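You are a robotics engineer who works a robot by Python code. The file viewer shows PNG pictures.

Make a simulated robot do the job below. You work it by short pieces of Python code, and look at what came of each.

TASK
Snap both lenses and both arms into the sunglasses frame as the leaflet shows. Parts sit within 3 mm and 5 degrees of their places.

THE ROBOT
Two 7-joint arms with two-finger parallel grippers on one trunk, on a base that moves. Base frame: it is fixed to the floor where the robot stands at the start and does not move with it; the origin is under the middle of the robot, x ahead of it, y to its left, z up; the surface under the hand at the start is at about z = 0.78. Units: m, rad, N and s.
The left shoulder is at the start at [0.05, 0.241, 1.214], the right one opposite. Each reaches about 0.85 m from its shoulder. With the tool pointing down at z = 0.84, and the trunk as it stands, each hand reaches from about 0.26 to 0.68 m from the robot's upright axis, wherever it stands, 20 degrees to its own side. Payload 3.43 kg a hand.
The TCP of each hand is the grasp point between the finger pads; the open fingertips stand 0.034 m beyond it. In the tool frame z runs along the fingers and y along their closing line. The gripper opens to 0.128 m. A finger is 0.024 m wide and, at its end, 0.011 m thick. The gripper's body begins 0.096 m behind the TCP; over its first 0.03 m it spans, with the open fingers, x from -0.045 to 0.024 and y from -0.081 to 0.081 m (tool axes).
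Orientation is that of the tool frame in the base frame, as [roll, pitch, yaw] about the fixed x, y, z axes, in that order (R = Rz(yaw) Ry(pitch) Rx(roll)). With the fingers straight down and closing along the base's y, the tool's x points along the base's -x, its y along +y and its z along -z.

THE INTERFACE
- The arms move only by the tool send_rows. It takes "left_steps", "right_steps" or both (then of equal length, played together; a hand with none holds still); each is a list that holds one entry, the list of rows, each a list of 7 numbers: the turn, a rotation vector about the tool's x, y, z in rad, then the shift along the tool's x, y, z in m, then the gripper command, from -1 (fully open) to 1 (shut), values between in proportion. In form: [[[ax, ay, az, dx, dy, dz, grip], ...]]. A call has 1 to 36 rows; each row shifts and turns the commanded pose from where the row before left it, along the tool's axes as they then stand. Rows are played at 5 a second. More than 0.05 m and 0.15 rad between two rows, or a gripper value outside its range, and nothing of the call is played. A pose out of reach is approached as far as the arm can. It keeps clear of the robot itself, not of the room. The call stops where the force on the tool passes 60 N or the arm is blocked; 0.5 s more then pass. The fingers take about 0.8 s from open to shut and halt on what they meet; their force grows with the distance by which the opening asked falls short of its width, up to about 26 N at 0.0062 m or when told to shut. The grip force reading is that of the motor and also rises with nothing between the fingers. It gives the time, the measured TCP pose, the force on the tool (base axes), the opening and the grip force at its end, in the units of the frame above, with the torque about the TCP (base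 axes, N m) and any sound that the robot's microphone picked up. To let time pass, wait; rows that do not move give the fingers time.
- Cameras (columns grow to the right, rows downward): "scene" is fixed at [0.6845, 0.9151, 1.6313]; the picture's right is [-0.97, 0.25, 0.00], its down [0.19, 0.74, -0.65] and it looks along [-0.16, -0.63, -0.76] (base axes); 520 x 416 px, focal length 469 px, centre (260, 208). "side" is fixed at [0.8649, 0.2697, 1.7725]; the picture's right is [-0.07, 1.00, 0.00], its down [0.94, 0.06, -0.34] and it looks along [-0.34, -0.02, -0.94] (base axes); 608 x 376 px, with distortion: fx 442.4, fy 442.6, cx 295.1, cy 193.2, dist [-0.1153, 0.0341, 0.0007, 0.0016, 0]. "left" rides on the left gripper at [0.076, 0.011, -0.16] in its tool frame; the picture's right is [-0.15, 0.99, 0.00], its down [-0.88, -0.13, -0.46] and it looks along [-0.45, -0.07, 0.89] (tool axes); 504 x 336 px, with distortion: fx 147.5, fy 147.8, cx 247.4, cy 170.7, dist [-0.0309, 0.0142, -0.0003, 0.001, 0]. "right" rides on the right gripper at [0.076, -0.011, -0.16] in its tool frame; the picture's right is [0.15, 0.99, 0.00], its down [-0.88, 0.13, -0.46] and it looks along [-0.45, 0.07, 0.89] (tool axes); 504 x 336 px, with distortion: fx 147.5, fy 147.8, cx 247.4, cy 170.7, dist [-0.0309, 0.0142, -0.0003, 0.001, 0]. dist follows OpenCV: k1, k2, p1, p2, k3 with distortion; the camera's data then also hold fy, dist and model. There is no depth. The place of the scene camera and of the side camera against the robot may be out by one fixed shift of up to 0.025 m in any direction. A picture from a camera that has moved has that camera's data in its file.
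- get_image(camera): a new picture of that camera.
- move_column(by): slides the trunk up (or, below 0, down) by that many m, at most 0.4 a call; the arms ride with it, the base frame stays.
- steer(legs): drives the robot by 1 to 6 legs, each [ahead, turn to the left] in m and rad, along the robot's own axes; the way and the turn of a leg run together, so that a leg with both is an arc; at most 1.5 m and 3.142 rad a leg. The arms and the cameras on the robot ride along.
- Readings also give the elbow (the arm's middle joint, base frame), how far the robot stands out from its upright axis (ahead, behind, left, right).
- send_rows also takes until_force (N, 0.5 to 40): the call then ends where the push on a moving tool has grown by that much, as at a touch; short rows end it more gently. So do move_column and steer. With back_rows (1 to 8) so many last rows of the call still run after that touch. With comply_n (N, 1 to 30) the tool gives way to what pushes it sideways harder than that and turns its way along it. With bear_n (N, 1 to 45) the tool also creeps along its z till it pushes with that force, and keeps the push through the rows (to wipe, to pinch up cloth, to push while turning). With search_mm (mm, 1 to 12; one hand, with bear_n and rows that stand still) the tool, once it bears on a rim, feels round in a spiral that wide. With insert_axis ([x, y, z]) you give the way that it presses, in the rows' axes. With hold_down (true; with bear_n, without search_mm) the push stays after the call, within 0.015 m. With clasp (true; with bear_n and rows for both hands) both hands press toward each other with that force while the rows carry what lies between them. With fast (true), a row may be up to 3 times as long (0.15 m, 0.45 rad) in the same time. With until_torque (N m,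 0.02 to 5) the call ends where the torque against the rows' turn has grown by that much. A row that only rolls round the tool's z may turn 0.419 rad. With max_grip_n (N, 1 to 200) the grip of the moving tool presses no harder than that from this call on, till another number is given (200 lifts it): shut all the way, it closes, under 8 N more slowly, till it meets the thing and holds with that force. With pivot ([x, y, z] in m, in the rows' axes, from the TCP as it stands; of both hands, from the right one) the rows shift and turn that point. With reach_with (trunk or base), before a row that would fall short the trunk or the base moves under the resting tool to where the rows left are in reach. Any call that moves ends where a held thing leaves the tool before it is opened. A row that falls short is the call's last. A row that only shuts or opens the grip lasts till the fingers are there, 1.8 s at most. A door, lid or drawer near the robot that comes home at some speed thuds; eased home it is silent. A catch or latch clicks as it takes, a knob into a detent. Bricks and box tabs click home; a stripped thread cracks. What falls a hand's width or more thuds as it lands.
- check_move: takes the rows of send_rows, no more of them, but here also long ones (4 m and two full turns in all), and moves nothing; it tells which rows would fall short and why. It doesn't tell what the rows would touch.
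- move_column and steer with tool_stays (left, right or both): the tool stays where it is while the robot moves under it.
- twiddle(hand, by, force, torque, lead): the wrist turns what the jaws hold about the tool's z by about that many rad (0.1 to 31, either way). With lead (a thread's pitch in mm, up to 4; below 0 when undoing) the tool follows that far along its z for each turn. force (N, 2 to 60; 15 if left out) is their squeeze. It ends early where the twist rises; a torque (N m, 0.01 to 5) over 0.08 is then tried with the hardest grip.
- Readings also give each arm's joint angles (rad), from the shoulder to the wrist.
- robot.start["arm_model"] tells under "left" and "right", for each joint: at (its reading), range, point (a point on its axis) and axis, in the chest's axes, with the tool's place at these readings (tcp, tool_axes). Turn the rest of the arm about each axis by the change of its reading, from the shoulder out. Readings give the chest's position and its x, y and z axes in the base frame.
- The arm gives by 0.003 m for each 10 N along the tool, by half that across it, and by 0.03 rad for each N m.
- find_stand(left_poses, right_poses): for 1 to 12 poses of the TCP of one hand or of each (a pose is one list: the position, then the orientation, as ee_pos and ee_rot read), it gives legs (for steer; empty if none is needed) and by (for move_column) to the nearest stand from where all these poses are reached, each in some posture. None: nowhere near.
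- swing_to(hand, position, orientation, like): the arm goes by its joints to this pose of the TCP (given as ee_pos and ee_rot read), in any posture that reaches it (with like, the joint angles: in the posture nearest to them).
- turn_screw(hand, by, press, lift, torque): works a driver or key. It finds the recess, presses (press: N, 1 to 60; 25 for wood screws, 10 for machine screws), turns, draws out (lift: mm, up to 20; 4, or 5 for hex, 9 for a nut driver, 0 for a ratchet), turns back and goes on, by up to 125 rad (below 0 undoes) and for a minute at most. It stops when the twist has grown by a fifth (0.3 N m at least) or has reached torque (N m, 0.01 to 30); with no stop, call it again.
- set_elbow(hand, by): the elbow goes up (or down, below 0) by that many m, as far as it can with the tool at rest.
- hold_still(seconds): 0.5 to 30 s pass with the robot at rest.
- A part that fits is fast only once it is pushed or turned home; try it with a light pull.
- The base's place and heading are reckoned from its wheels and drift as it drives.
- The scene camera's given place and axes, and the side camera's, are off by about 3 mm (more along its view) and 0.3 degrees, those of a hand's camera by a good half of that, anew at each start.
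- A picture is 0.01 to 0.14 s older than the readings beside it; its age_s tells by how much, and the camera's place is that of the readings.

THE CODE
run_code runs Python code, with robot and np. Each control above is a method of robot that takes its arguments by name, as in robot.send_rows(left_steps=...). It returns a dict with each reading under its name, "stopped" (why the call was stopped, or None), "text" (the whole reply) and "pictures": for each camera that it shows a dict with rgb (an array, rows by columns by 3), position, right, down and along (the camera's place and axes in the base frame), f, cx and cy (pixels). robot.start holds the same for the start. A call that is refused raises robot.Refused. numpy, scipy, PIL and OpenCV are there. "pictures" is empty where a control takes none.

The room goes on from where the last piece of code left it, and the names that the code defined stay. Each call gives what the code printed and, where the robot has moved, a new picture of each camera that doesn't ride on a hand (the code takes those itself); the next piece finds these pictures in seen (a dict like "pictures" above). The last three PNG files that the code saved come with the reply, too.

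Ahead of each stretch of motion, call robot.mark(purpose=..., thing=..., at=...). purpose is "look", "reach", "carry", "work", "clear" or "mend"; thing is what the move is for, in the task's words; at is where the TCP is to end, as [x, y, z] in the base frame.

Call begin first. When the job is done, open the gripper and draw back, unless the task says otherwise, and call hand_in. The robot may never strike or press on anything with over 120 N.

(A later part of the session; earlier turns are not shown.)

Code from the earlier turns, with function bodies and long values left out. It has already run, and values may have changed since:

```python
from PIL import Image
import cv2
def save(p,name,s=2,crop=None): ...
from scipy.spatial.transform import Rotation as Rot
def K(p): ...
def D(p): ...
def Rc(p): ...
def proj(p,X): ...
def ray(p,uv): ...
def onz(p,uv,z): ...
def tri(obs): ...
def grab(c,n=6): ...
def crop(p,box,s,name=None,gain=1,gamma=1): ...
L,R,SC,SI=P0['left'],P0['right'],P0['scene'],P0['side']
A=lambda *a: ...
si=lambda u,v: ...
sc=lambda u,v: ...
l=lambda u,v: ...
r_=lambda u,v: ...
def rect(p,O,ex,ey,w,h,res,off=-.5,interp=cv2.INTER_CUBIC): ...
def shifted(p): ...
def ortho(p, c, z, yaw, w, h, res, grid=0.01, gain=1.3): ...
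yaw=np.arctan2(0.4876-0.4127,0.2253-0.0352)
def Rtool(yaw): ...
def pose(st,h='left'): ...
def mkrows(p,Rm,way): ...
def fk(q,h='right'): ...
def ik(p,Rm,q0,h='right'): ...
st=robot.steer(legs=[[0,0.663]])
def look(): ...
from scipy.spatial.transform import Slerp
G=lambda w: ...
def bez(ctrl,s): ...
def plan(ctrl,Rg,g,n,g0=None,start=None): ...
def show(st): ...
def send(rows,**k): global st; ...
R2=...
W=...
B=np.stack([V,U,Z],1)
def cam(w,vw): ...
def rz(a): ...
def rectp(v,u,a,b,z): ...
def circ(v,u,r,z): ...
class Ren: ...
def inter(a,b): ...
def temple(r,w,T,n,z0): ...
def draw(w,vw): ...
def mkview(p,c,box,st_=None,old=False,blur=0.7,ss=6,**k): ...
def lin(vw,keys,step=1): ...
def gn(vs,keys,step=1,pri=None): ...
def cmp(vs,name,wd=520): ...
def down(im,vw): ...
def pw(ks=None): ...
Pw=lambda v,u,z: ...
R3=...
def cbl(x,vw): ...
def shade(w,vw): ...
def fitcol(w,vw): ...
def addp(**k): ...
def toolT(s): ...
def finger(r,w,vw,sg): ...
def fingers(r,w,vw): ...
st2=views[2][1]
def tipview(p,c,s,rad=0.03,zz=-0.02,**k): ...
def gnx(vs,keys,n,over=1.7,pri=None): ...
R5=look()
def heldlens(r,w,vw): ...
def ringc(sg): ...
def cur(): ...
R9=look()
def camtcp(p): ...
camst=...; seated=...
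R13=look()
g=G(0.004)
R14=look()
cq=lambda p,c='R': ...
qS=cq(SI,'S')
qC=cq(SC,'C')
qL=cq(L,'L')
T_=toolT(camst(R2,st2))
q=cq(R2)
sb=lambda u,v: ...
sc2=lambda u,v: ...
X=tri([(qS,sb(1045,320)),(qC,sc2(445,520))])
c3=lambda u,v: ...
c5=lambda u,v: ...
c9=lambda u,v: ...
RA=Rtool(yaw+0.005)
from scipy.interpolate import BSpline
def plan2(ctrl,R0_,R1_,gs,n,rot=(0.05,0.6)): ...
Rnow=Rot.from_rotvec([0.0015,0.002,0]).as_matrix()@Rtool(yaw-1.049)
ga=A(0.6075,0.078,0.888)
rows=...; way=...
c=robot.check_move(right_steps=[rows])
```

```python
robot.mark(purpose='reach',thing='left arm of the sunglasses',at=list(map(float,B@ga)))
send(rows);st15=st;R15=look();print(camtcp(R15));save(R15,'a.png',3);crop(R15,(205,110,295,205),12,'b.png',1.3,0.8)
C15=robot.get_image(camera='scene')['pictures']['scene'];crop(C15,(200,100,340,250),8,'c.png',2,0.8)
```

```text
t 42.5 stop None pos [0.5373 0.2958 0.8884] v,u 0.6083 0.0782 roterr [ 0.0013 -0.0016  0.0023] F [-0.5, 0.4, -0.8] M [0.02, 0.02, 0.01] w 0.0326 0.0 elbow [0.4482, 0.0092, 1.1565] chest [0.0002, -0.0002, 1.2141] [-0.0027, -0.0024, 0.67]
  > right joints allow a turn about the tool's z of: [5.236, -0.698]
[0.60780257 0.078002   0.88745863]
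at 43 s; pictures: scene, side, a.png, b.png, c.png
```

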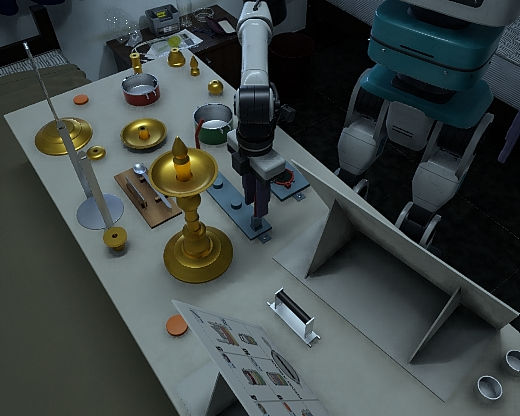

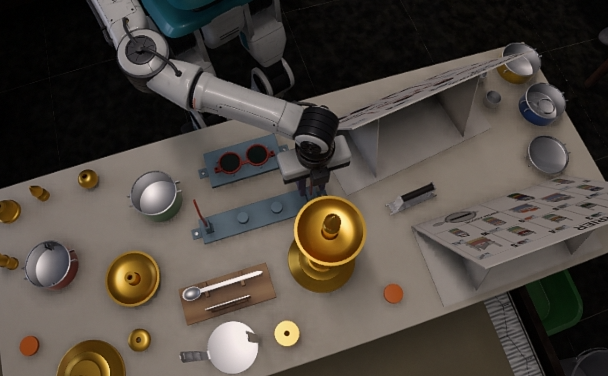

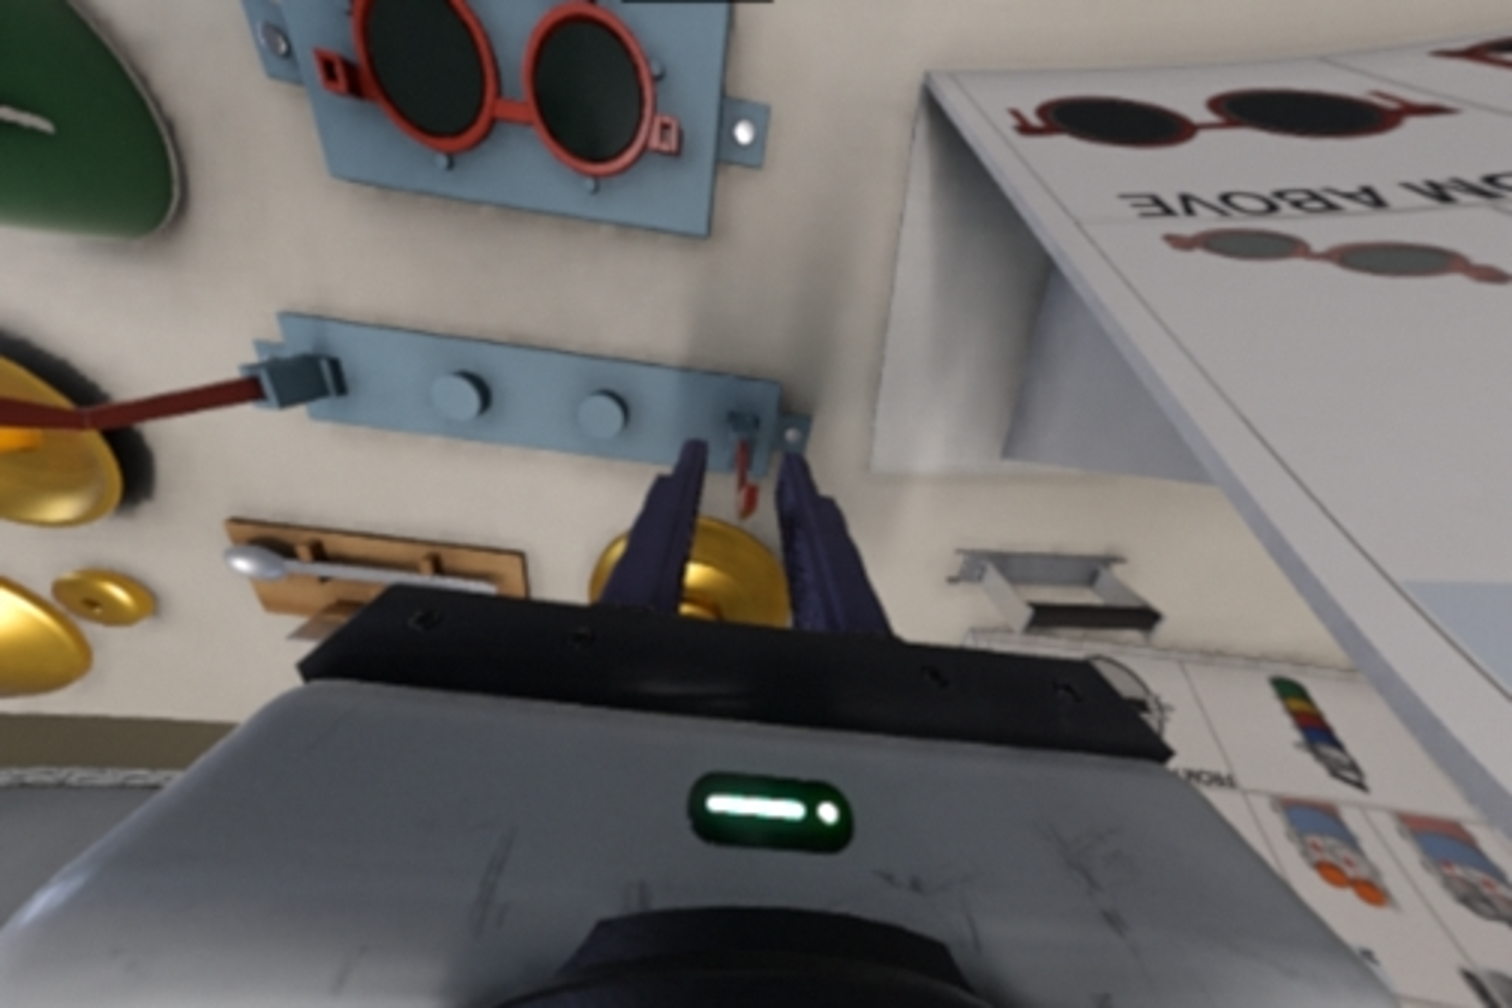

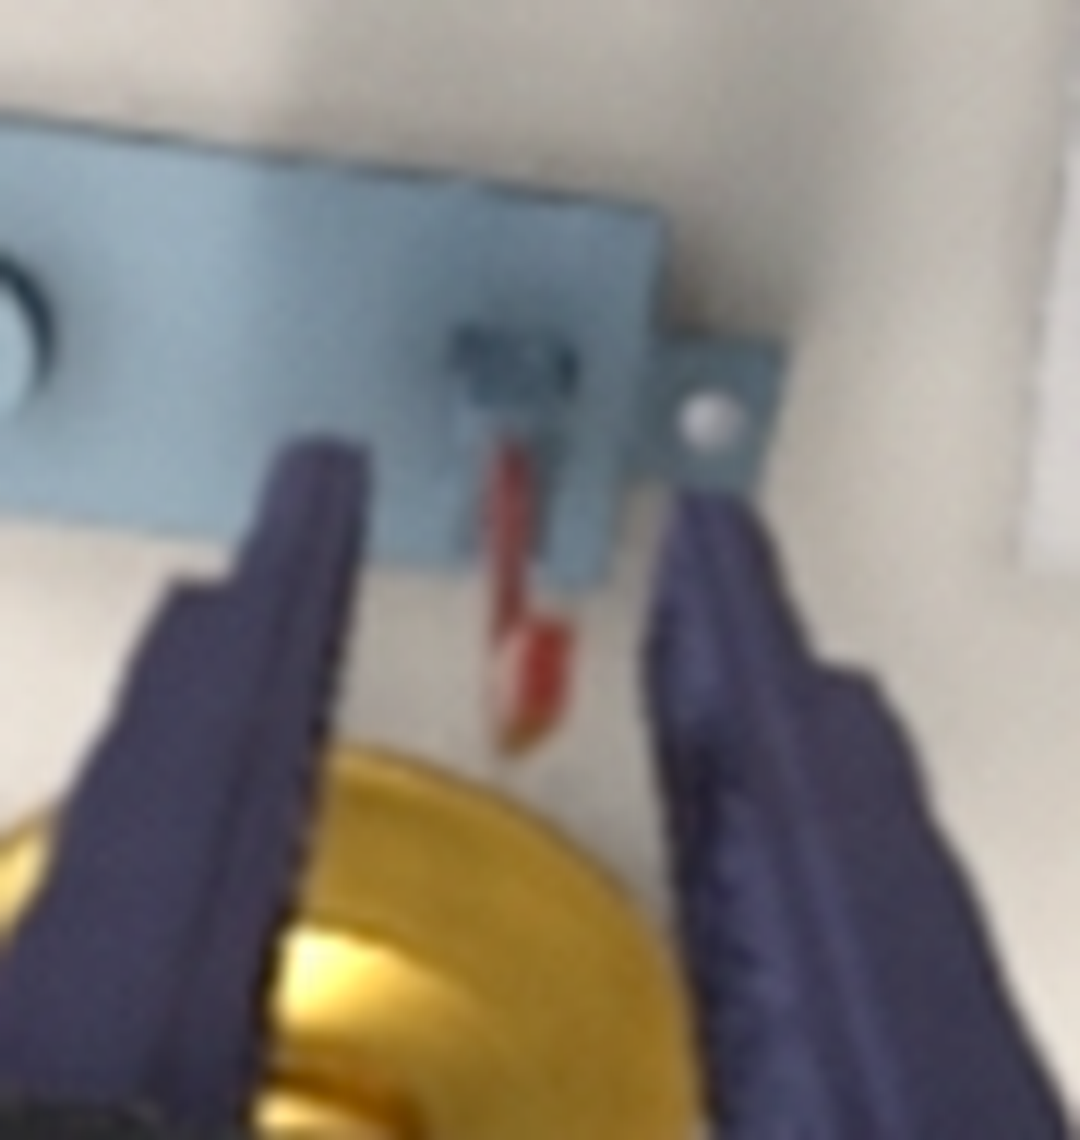

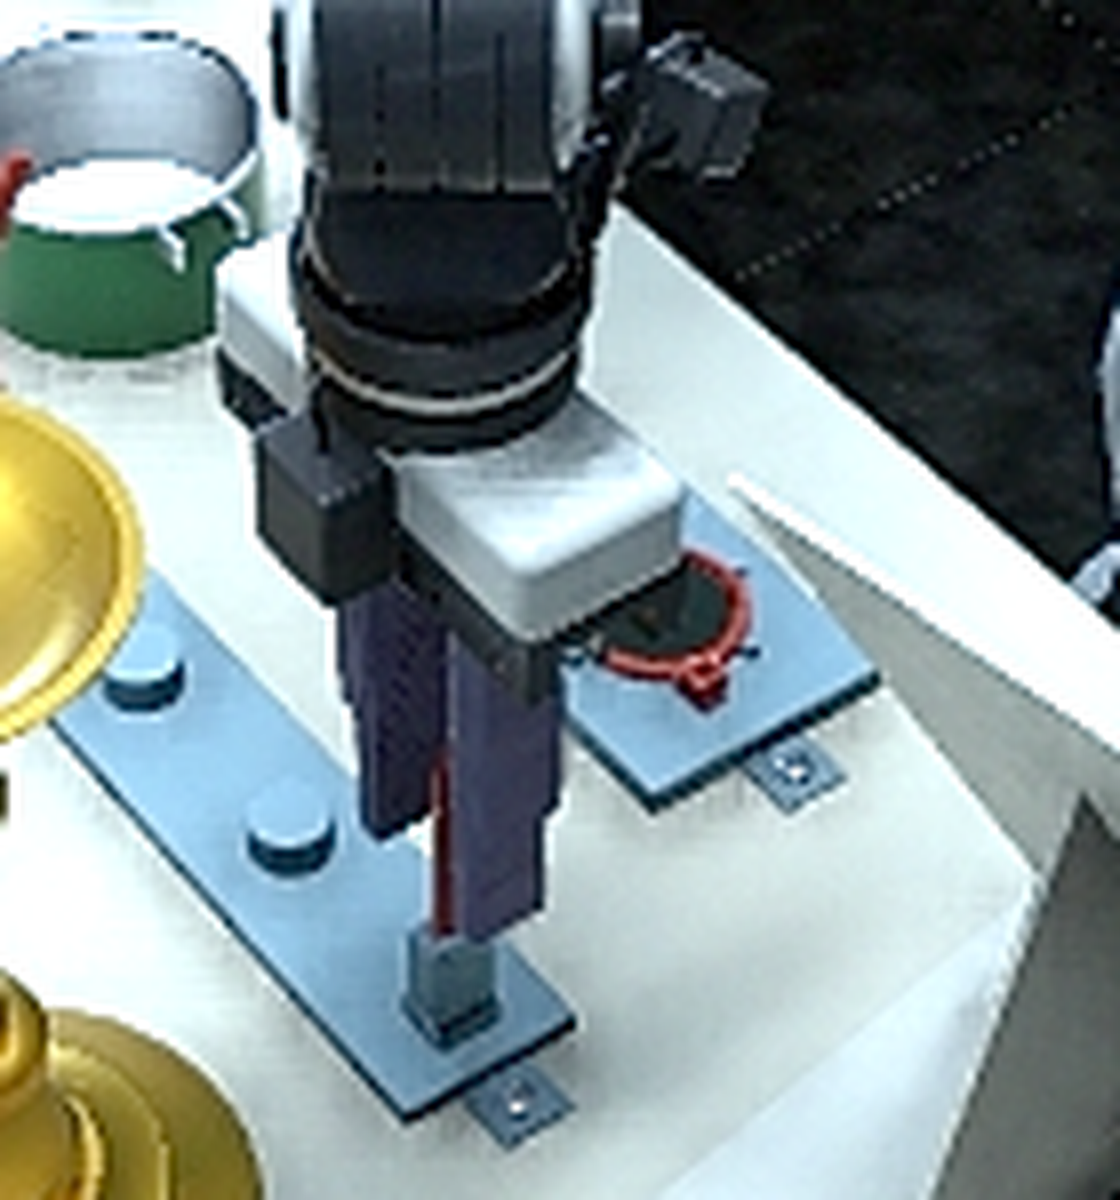

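```python
send([[0,0,0,0,0,0,1.0]]*2,max_grip_n=200);st16=st;R16=look();crop(R16,(215,120,285,190),10,'a.png',1.3,0.8)
if 0.0003<st['right_gripper_width']<0.007 and np.linalg.norm(st['right_ft_force'])<8:
    robot.mark(purpose='carry',thing='left arm of the sunglasses',at=list(map(float,Pw(0.4782,0.0264,0.90))))
    rows,way=plan2([ga,ga+A(0,0,0.04),ga+A(0,0,0.064),(0.54,0.047,0.955),(0.4778,0.0262,0.94),(0.4778,0.0262,0.912)],RA,RA,([0,1],[1,1]),16)
    print(np.array([B.T@w[0] for w in way]).round(4)[:8])
    send(rows);st17=st;R17=look();print(camtcp(R17));crop(R17,(220,115,280,175),20,'b.png',1.3,0.8)
    C17=robot.get_image(camera='scene')['pictures']['scene'];S17=robot.get_image(camera='side')['pictures']['side']
    Image.fromarray(np.hstack([np.array(crop(C17,(265,145,310,200),18,None,2,0.8)),np.array(crop(S17,(250,115,295,170),18,None,1.6,0.8))])).save('c.png')
```

```text
t 44.1 stop None pos [0.5372 0.2959 0.8885] v,u 0.6083 0.0784 roterr [ 0.0013 -0.0016  0.0023] F [0.0, 0.0, 0.3] M [-0.06, 0.03, 0.0] w 0.0035 25.8 elbow [0.4482, 0.0092, 1.1565] chest [0.0001, -0.0002, 1.2141] [-0.0027, -0.0024, 0.67]
  > right joints allow a turn about the tool's z of: [5.236, -0.698]
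[[0.6075 0.078  0.893 ]
 [0.6075 0.078  0.901 ]
 [0.6075 0.078  0.912 ]
 [0.6075 0.078  0.9255]
 [0.6074 0.078  0.9413]
 [0.595  0.0723 0.9507]
 [0.5782 0.0645 0.9532]
 [0.5605 0.0566 0.9537]]
t 47.8 stop None pos [0.434  0.1999 0.9103] v,u 0.4771 0.0269 roterr [ 0.002  -0.0035  0.0023] F [0.4, 0.5, 0.2] M [0.02, 0.01, 0.02] w 0.0035 25.6 elbow [0.4878, -0.0959, 1.1584] chest [0.0001, -0.0002, 1.2141] [-0.0027, -0.0024, 0.67]
  > right joints allow a turn about the tool's z of: [4.887, -1.222]
[0.47853386 0.02899426 0.91051158]
at 48 s; pictures: scene, side, a.png, b.png, c.png
```

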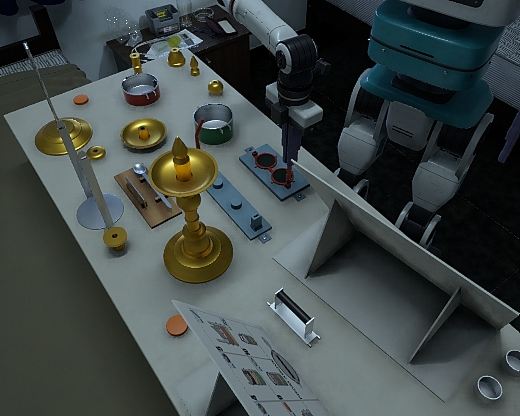

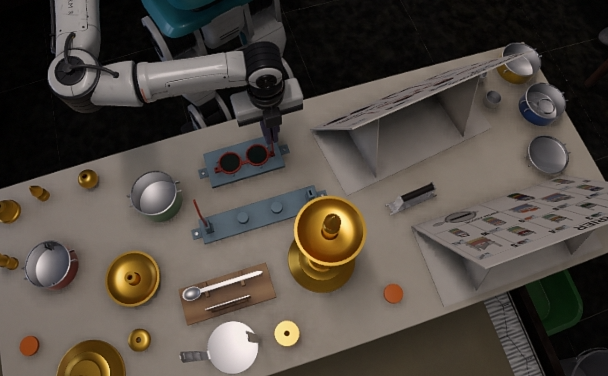

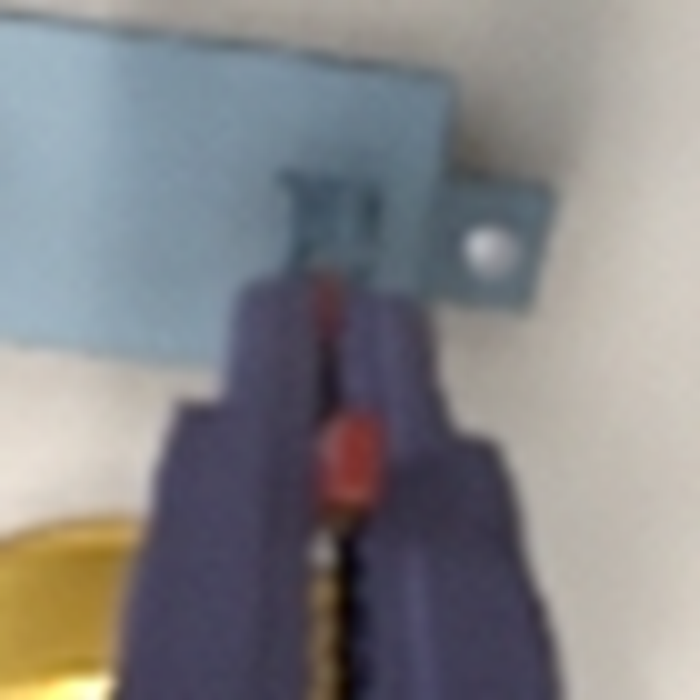

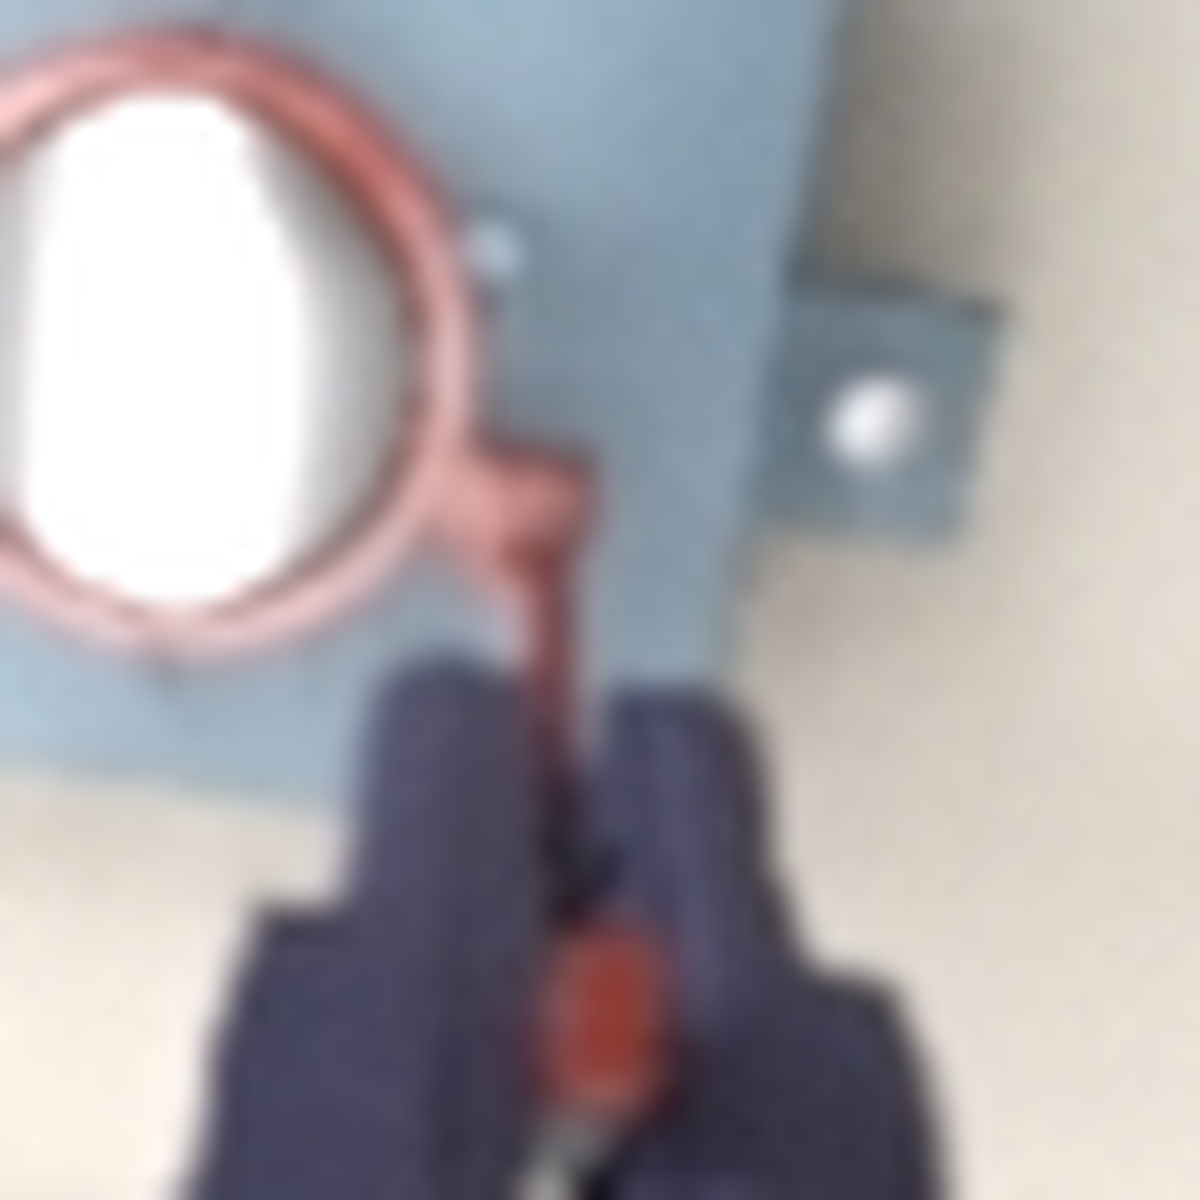

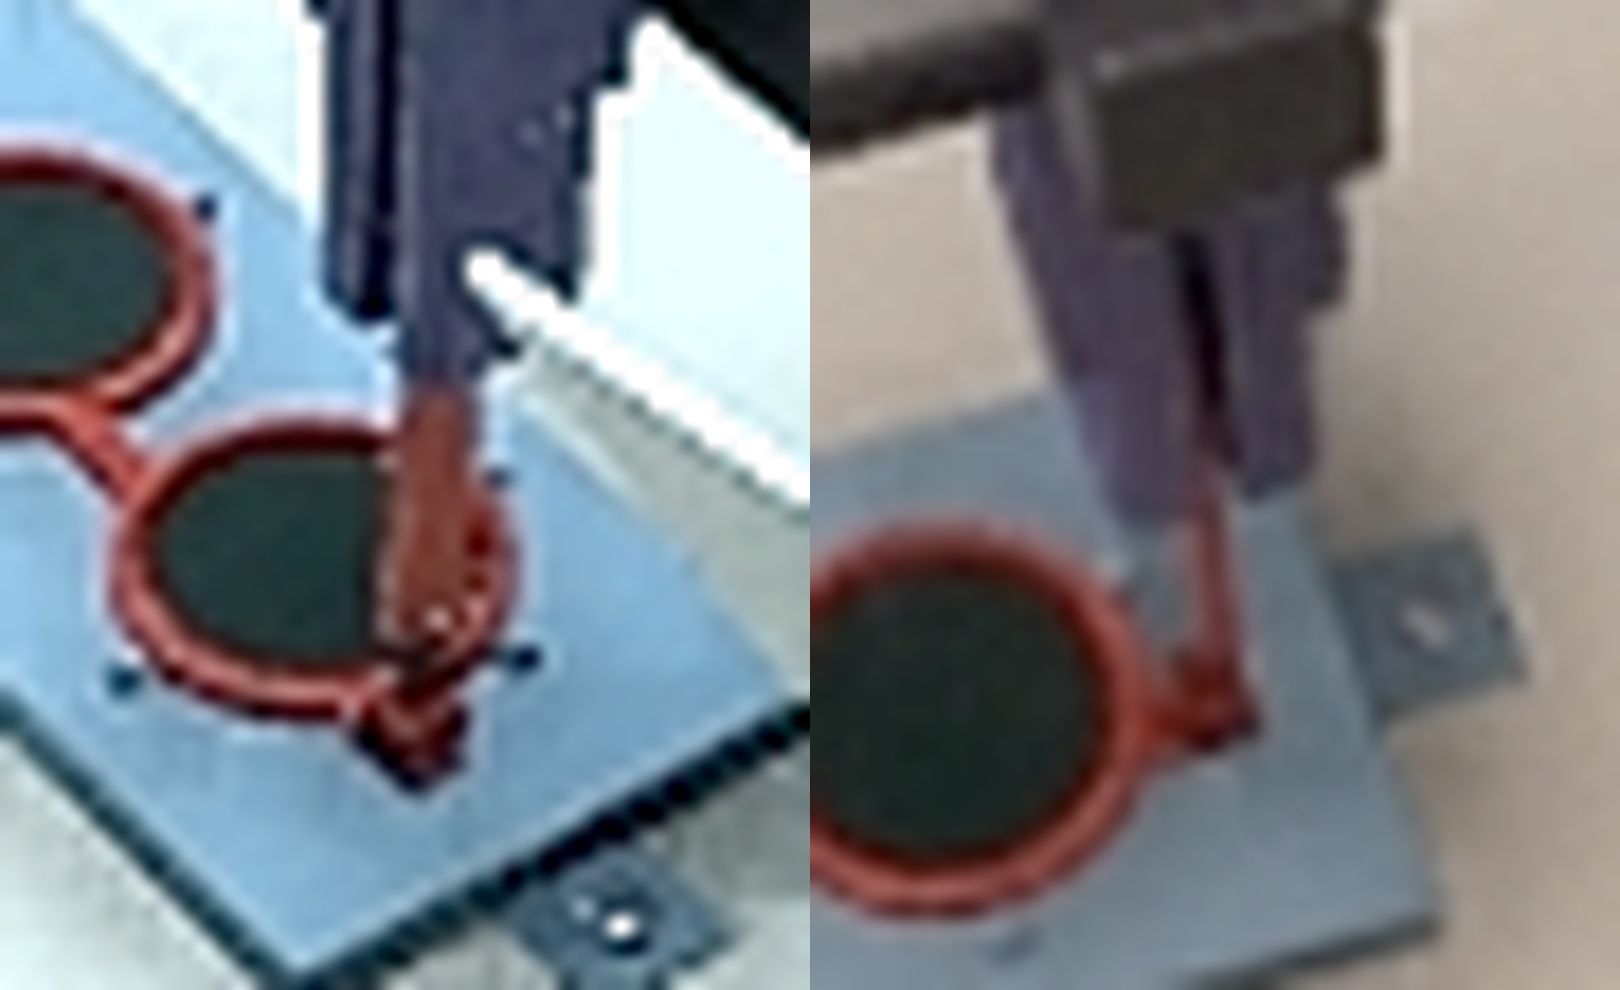

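```python
addp(pv=(0.478,0.002),pu=(0.0265,0.002),pz=(0.8195,0.002),pl=(0.009,0.001),pw_=(0.006,0.001))
def heldarm(r,w,vw):
    seated(r,w,vw)
    if 'pre' in vw:vw['pre'](r,w,vw)
    f=lambda a,b,z:rectp(w['pv'],w['pu'],a,b,z)
    r.prism(f(0.0028,0.0018,w['pz']-w['pl']),f(0.0028,0.0018,w['pz']),'armP')
    r.prism(f(w['pw_'],0.002,w['pz']),f(w['pw_'],0.002,w['pz']+0.03),'armH')
    r.prism(f(w['pw_'],0.002,w['pz']+0.03),f(0.0035,0.002,w['pz']+0.095),'armH')
def sockc(sg):return rz(W['fy'])@A(W['sv'],sg*W['su'],0)+A(W['fv'],W['fu'],W['zt']+W['jh']+W['sh'])
def armview(p,c,s,sg,**k):
    vw=dict(p=p,c=c,old=c in 'CS',st=s,ss=8,extra=heldarm,seat=(1,-1),lens=(),arms=(),**k);q=cam(W,vw);T=toolT(s)
    X=proj(q,np.vstack([rectp(W['fv'],W['fu']+sg*0.04,0.05,0.06,0.79),sockc(sg)+A(0,0,0.06)]))
    box=np.r_[np.floor(X.min(0))-2,np.ceil(X.max(0))+3].astype(int);vw['box']=box
    m=np.ones(p['rgb'].shape[:2],np.uint8)
    cv2.fillConvexPoly(m,cv2.convexHull(np.round(proj(q,T(np.array([[x,y*t_,z] for x in(-.014,.014) for y in(-1,1) for t_,z in((0.016,-0.037),(0.022,-0.008),(0.022,0.09))])))).astype(np.int32)),0)
    if c=='C':cv2.fillConvexPoly(m,np.array([[289,157],[340,185],[340,225],[289,163]],np.int32),0)
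    for s2 in(1,-1):
        if c=='R':cv2.fillConvexPoly(m,np.round(proj(q,circ(*ringc(s2)[:2],0.021,0.797))).astype(np.int32),0)
        cv2.fillConvexPoly(m,np.round(proj(q,circ(W['jv'],W['ju']+s2*0.102,0.007,0.783))).astype(np.int32),0)
    vw['mask']=m[box[1]:box[3],box[0]:box[2]]>0
    vw.update(dict(C=dict(blur=0.15,sharp=0.6),S=dict(blur=0.45,sharp=0.3),R=dict(blur=0.7))[c]);return vw
W.update(jv=0.4683,ju=-0.0425,fv=0.4687,fu=-0.0422)
Wc=dict(W)
av=[armview(R17,'R',camst(R17,st17),1),armview(C17,'C',st17,1),armview(S17,'S',st17,1)]
ks=['fv','fu','fy','R0','R1','C0','C1','S0','S1']
sd=gnx(av,ks,6,pri=dict(W));pw(ks)
ks+=['pv','pu','pz','pl','pw_']
sd=gnx(av,ks,8,pri=dict(W));pw(ks);print(sockc(1));cmp(av,'a.png')
```

```text
res [6.52, 5.29, 3.57]
res [5.84, 4.74, 3.37]
res [5.72, 4.48, 3.18]
res [5.55, 4.57, 3.08]
res [5.51, 4.6, 3.08]
res [5.54, 4.6, 3.07]
fv 467.7(0.0), fu -42.2(0.1), fy 5.1(0.9), R0 -0.3(0.1), R1 -1.3(0.1), C0 1.4(0.0), C1 -0.6(0.0), S0 1.1(0.1), S1 5.8(0.0)
res [5.52, 4.59, 3.04]
res [5.53, 4.49, 3.02]
res [5.51, 4.48, 3.02]
res [5.53, 4.57, 3.04]
res [5.51, 4.5, 3.01]
res [5.55, 4.46, 3.06]
res [5.57, 4.57, 3.03]
res [5.53, 4.47, 3.04]
fv 467.7(0.0), fu -42.1(0.1), fy 5.1(0.9), R0 -0.2(0.1), R1 -1.3(0.1), C0 1.4(0.0), C1 -0.5(0.0), S0 1.2(0.1), S1 5.7(0.0), pv 478.1(0.3), pu 27.7(0.2), pz 819.8(0.7), pl 9.4(0.8), pw_ 5.5(0.2)
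[0.4772731  0.02645025 0.80424174]
at 48 s; pictures: a.png
```

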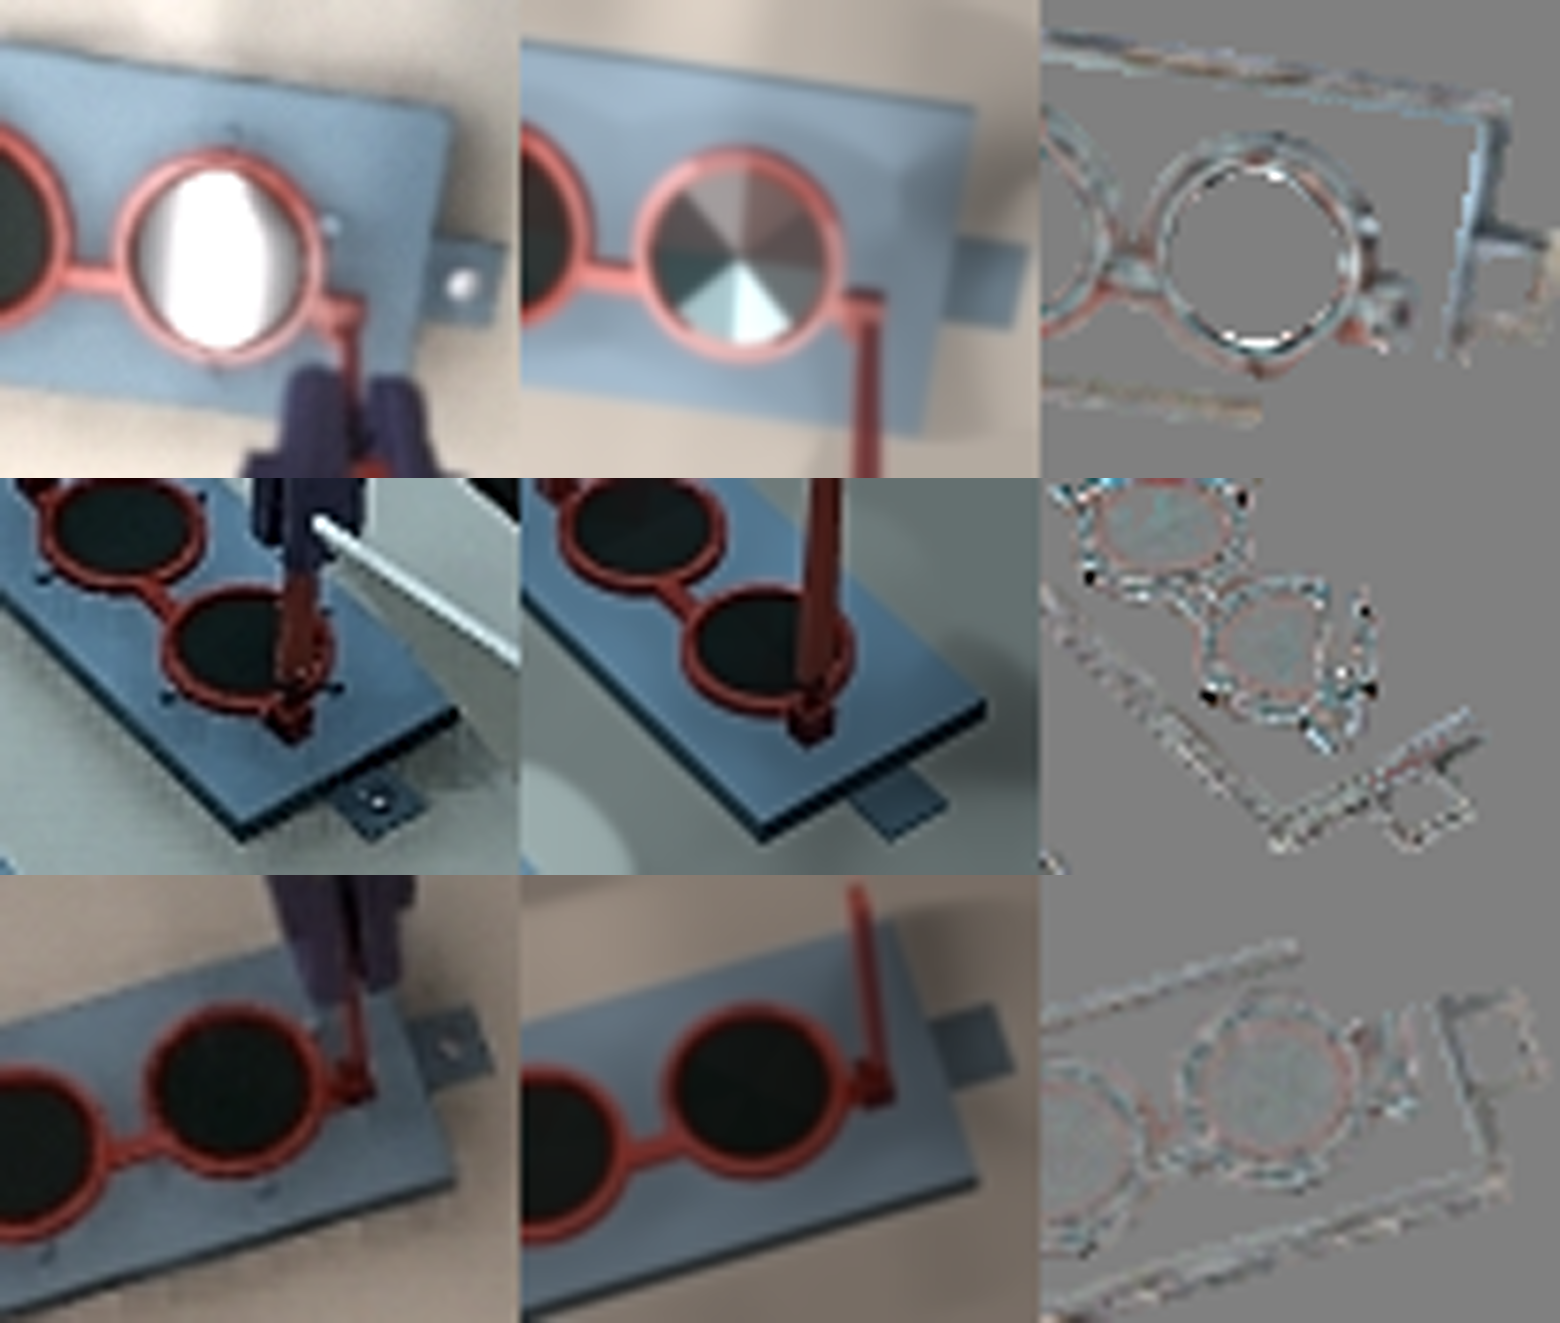

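```python
def rel(ds,g):
    return [[0,0,0,*map(float,RA.T@(B@A(*d)/1000)),g] for d in ds]
robot.mark(purpose='carry',thing='left arm of the sunglasses',at=list(map(float,Pw(0.4773,0.0260,0.895))))
rows=rel([(-0.5,-0.7,-1.5),(-0.2,-0.4,-1.5)]+[(0,0,-1.2)]*11,1.0)
send(rows,until_force=3.5);st18=st;R18=look();print(camtcp(R18));crop(R18,(220,115,280,175),16,'b.png',1.3,0.8)
def both(cb,sb_,name='c.png'):
    C=robot.get_image(camera='scene')['pictures']['scene'];S=robot.get_image(camera='side')['pictures']['side']
    Image.fromarray(np.hstack([np.array(crop(C,cb,18,None,2,0.8)),np.array(crop(S,sb_,18,None,1.6,0.8))])).save(name);return C,S
C18,S18=both((265,145,310,200),(250,115,295,170))
```

```text
t 50.5 stop None pos [0.4342 0.1994 0.8975] v,u 0.4771 0.0264 roterr [ 0.0013 -0.0016  0.0023] F [-0.4, -0.4, 3.4] M [-0.02, 0.04, 0.0] w 0.0035 26.6 elbow [0.4873, -0.0979, 1.1524] chest [0.0, -0.0002, 1.2141] [-0.0027, -0.0024, 0.67]
  > right joints allow a turn about the tool's z of: [4.887, -1.222]
[0.47730846 0.02505205 0.89575863]
at 51 s; pictures: scene, side, b.png, c.png
```

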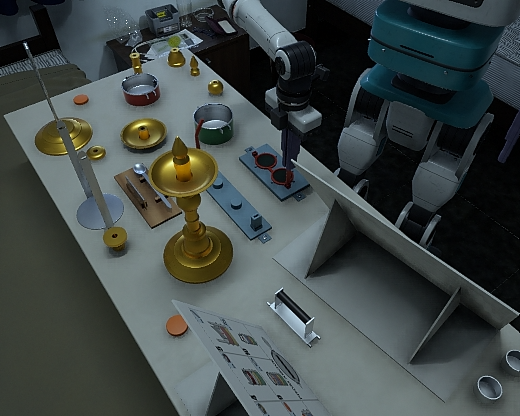

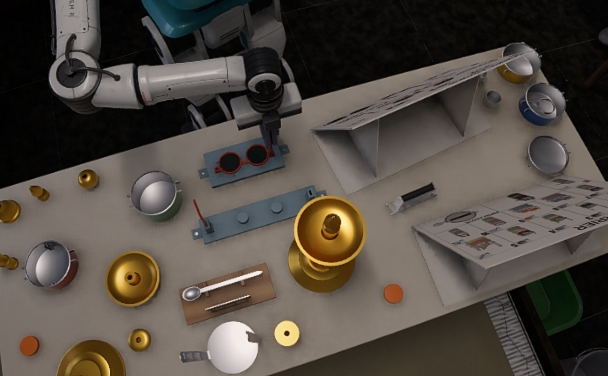

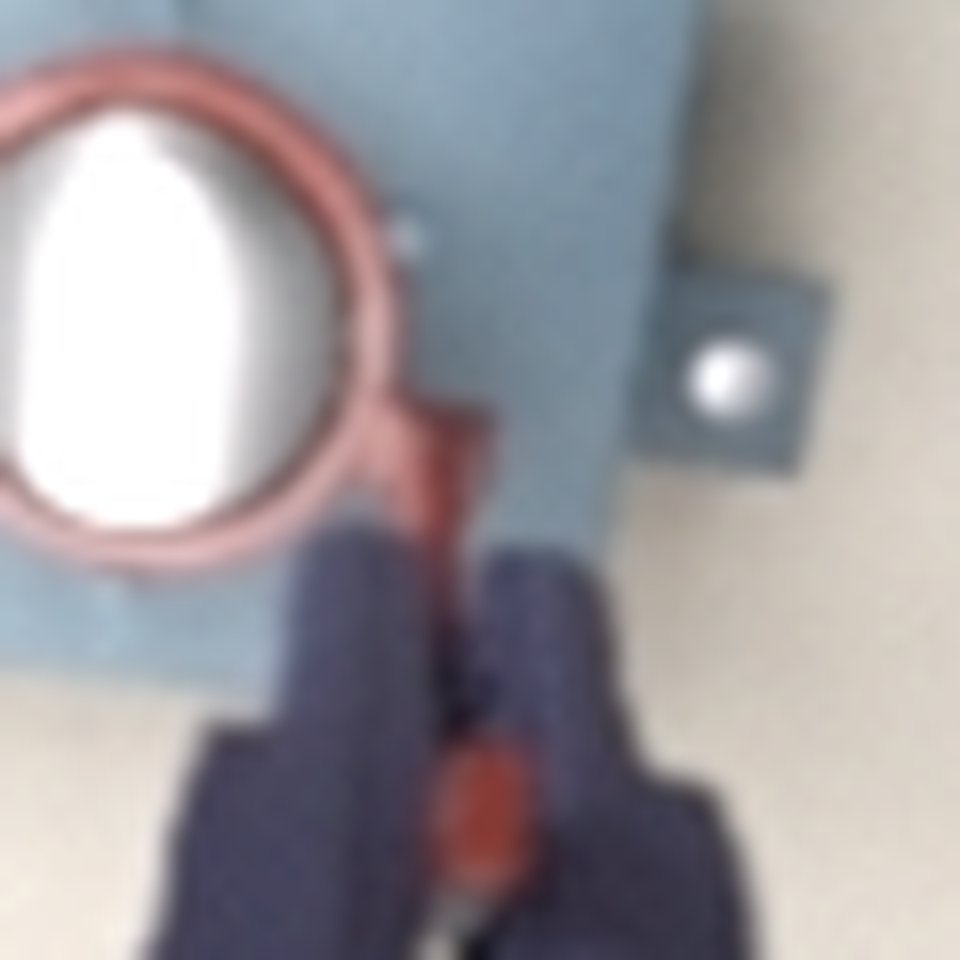

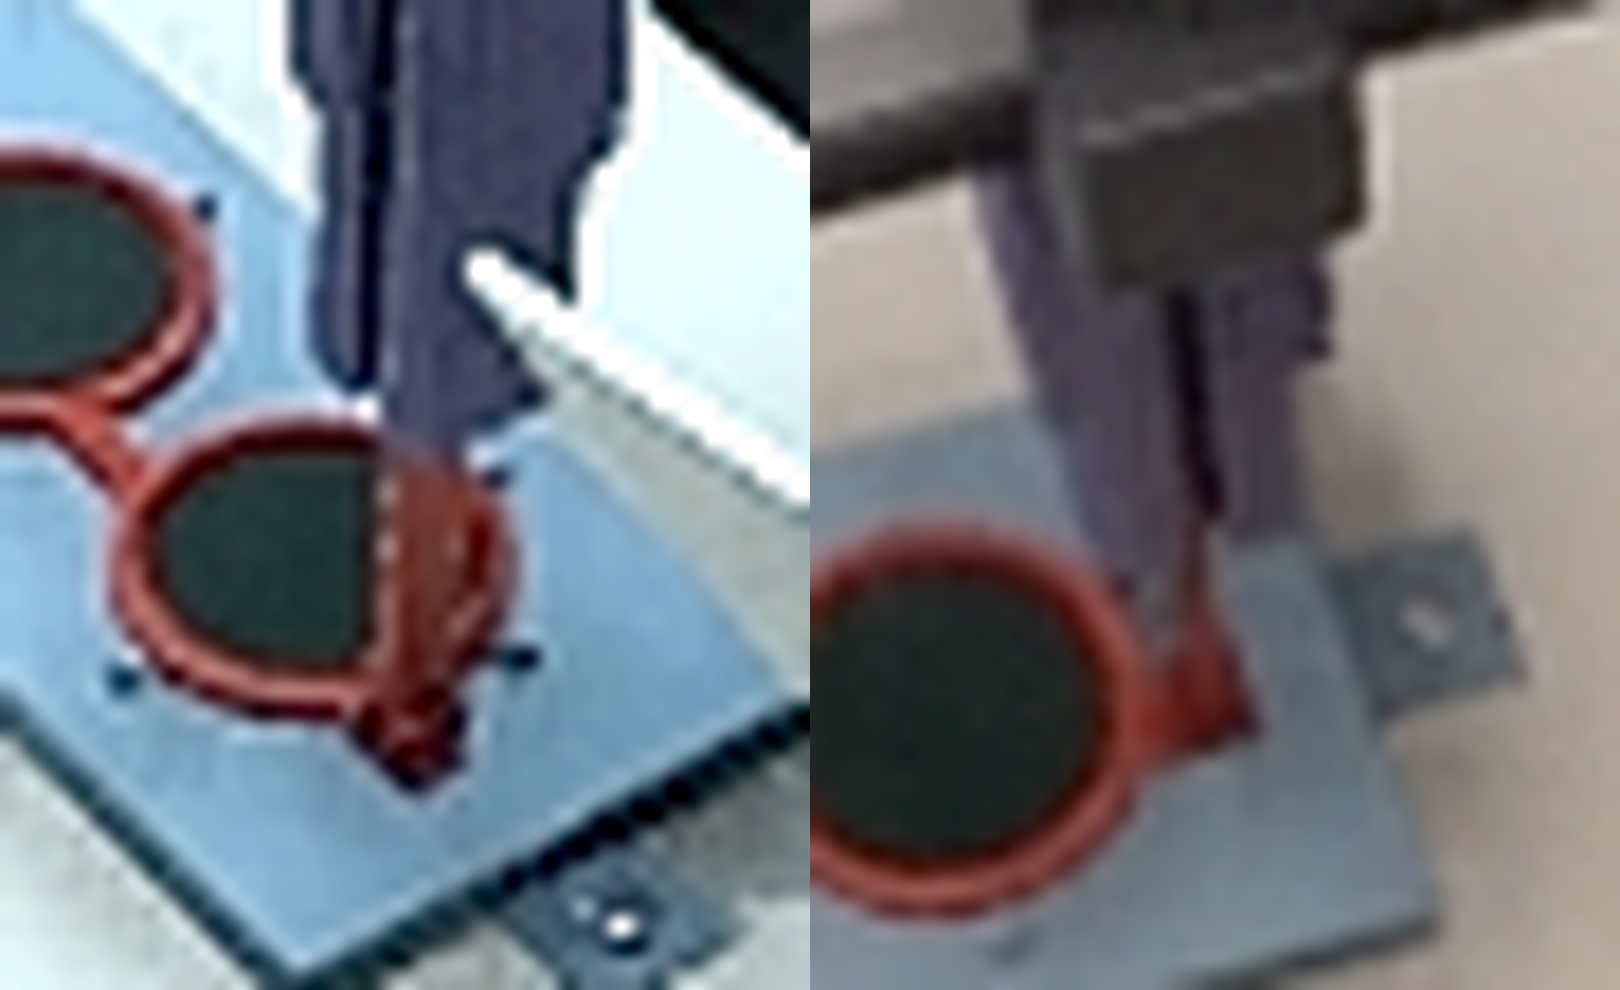

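```python
robot.mark(purpose='work',thing='left arm of the sunglasses',at=list(map(float,Pw(0.4773,0.0260,0.895))))
send(rel([(0,0,-1.0)]*10,1.0),until_force=16);st19=st;R19=look();print(camtcp(R19));crop(R19,(220,115,280,175),12,'b.png',1.3,0.8)
C19,S19=both((265,145,310,200),(250,115,295,170))
```

```text
t 53.2 stop stopped in row 10 (right hand): the force on the tool changed by as much as was asked; the commanded pose now lies on the row's line, as far along as the tool got pos [0.4346 0.1995 0.8953] v,u 0.4775 0.0263 roterr [-0.0009  0.0007  0.0023] F [-0.3, 0.3, 3.0] M [-0.08, 0.05, 0.0] w 0.0035 26.0 elbow [0.4864, -0.0959, 1.1512] chest [-0.0001, -0.0003, 1.214] [-0.0027, -0.0024, 0.67]
  > right joints allow a turn about the tool's z of: [4.887, -1.222]
  > heard: snap
  > stopped in row 10 (right hand): the force on the tool changed by as much as was asked; the commanded pose now lies on the row's line, as far along as the tool got
[0.47818844 0.02475823 0.89561783]
at 53 s; pictures: scene, side, b.png, c.png
```

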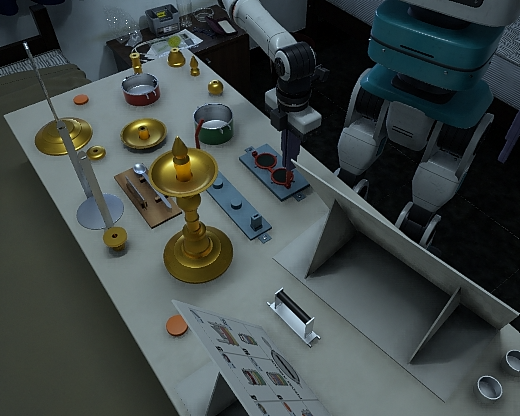

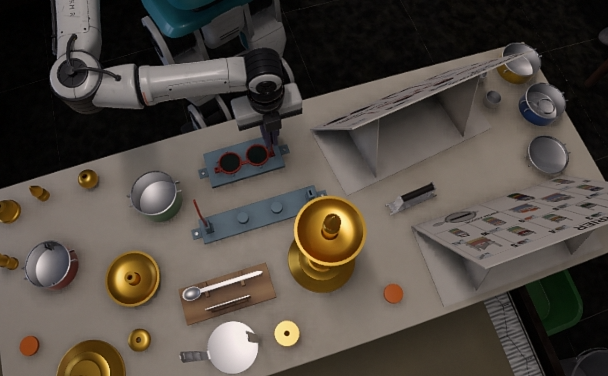

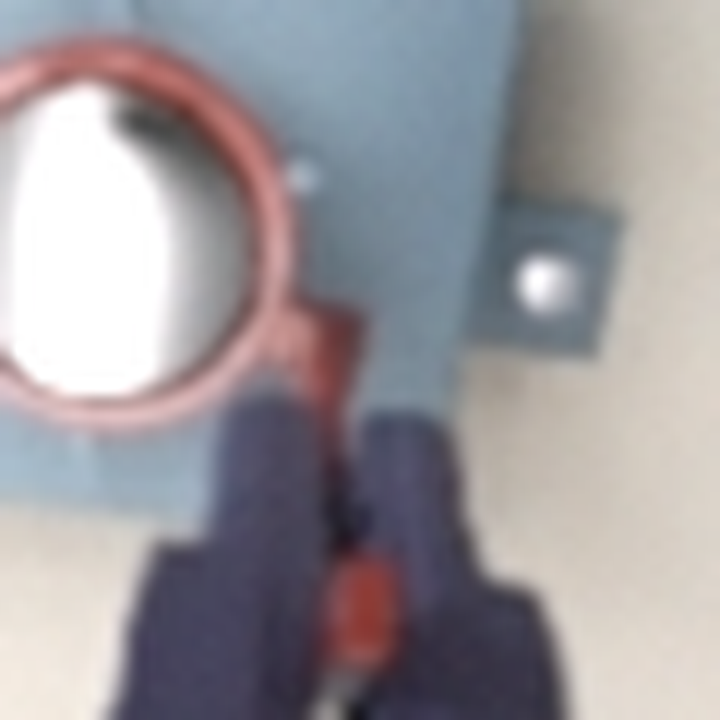

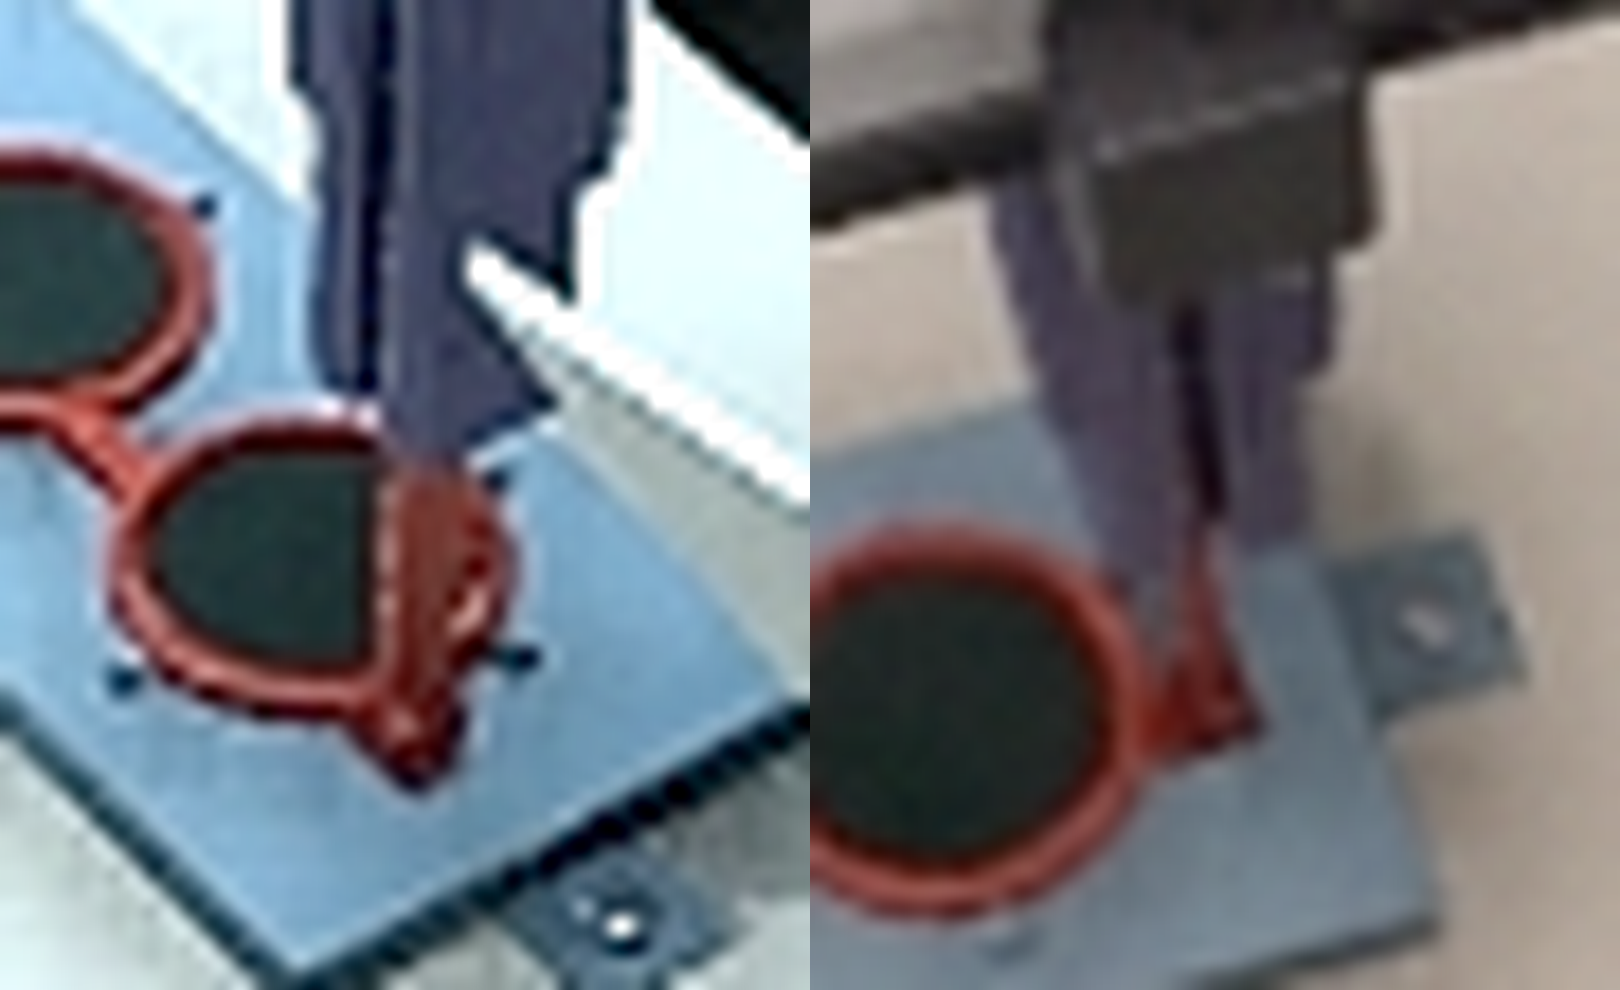

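```python
send(rel([(0,0,1.2)]*3,1.0),until_force=7);st20=st;R20=look();print(camtcp(R20))
C20,S20=both((265,145,310,200),(250,115,295,170))
def dif(a,b,box,s):
    x=np.array(crop(a,box,s,None,1.7));y=np.array(crop(b,box,s,None,1.7))
    return np.hstack([x,y,np.clip(128+2*(y.astype(int)-x),0,255).astype(np.uint8)])
Image.fromarray(np.vstack([dif(C19,C20,(240,140,310,200),8),dif(S19,S20,(210,130,280,185),8)])).save('a.png')
```

```text
t 54.1 stop None pos [0.4364 0.1976 0.8985] v,u 0.4785 0.0239 roterr [0.0015 0.0006 0.0003] F [-0.8, 0.1, -0.9] M [0.05, 0.02, -0.01] w 0.0035 25.7 elbow [0.4895, -0.0979, 1.1513] chest [0.0001, -0.0002, 1.2141] [-0.0027, -0.0024, 0.67]
  > right joints allow a turn about the tool's z of: [4.887, -1.222]
[0.4778525  0.02418982 0.89911708]
at 54 s; pictures: scene, side, c.png, a.png
```

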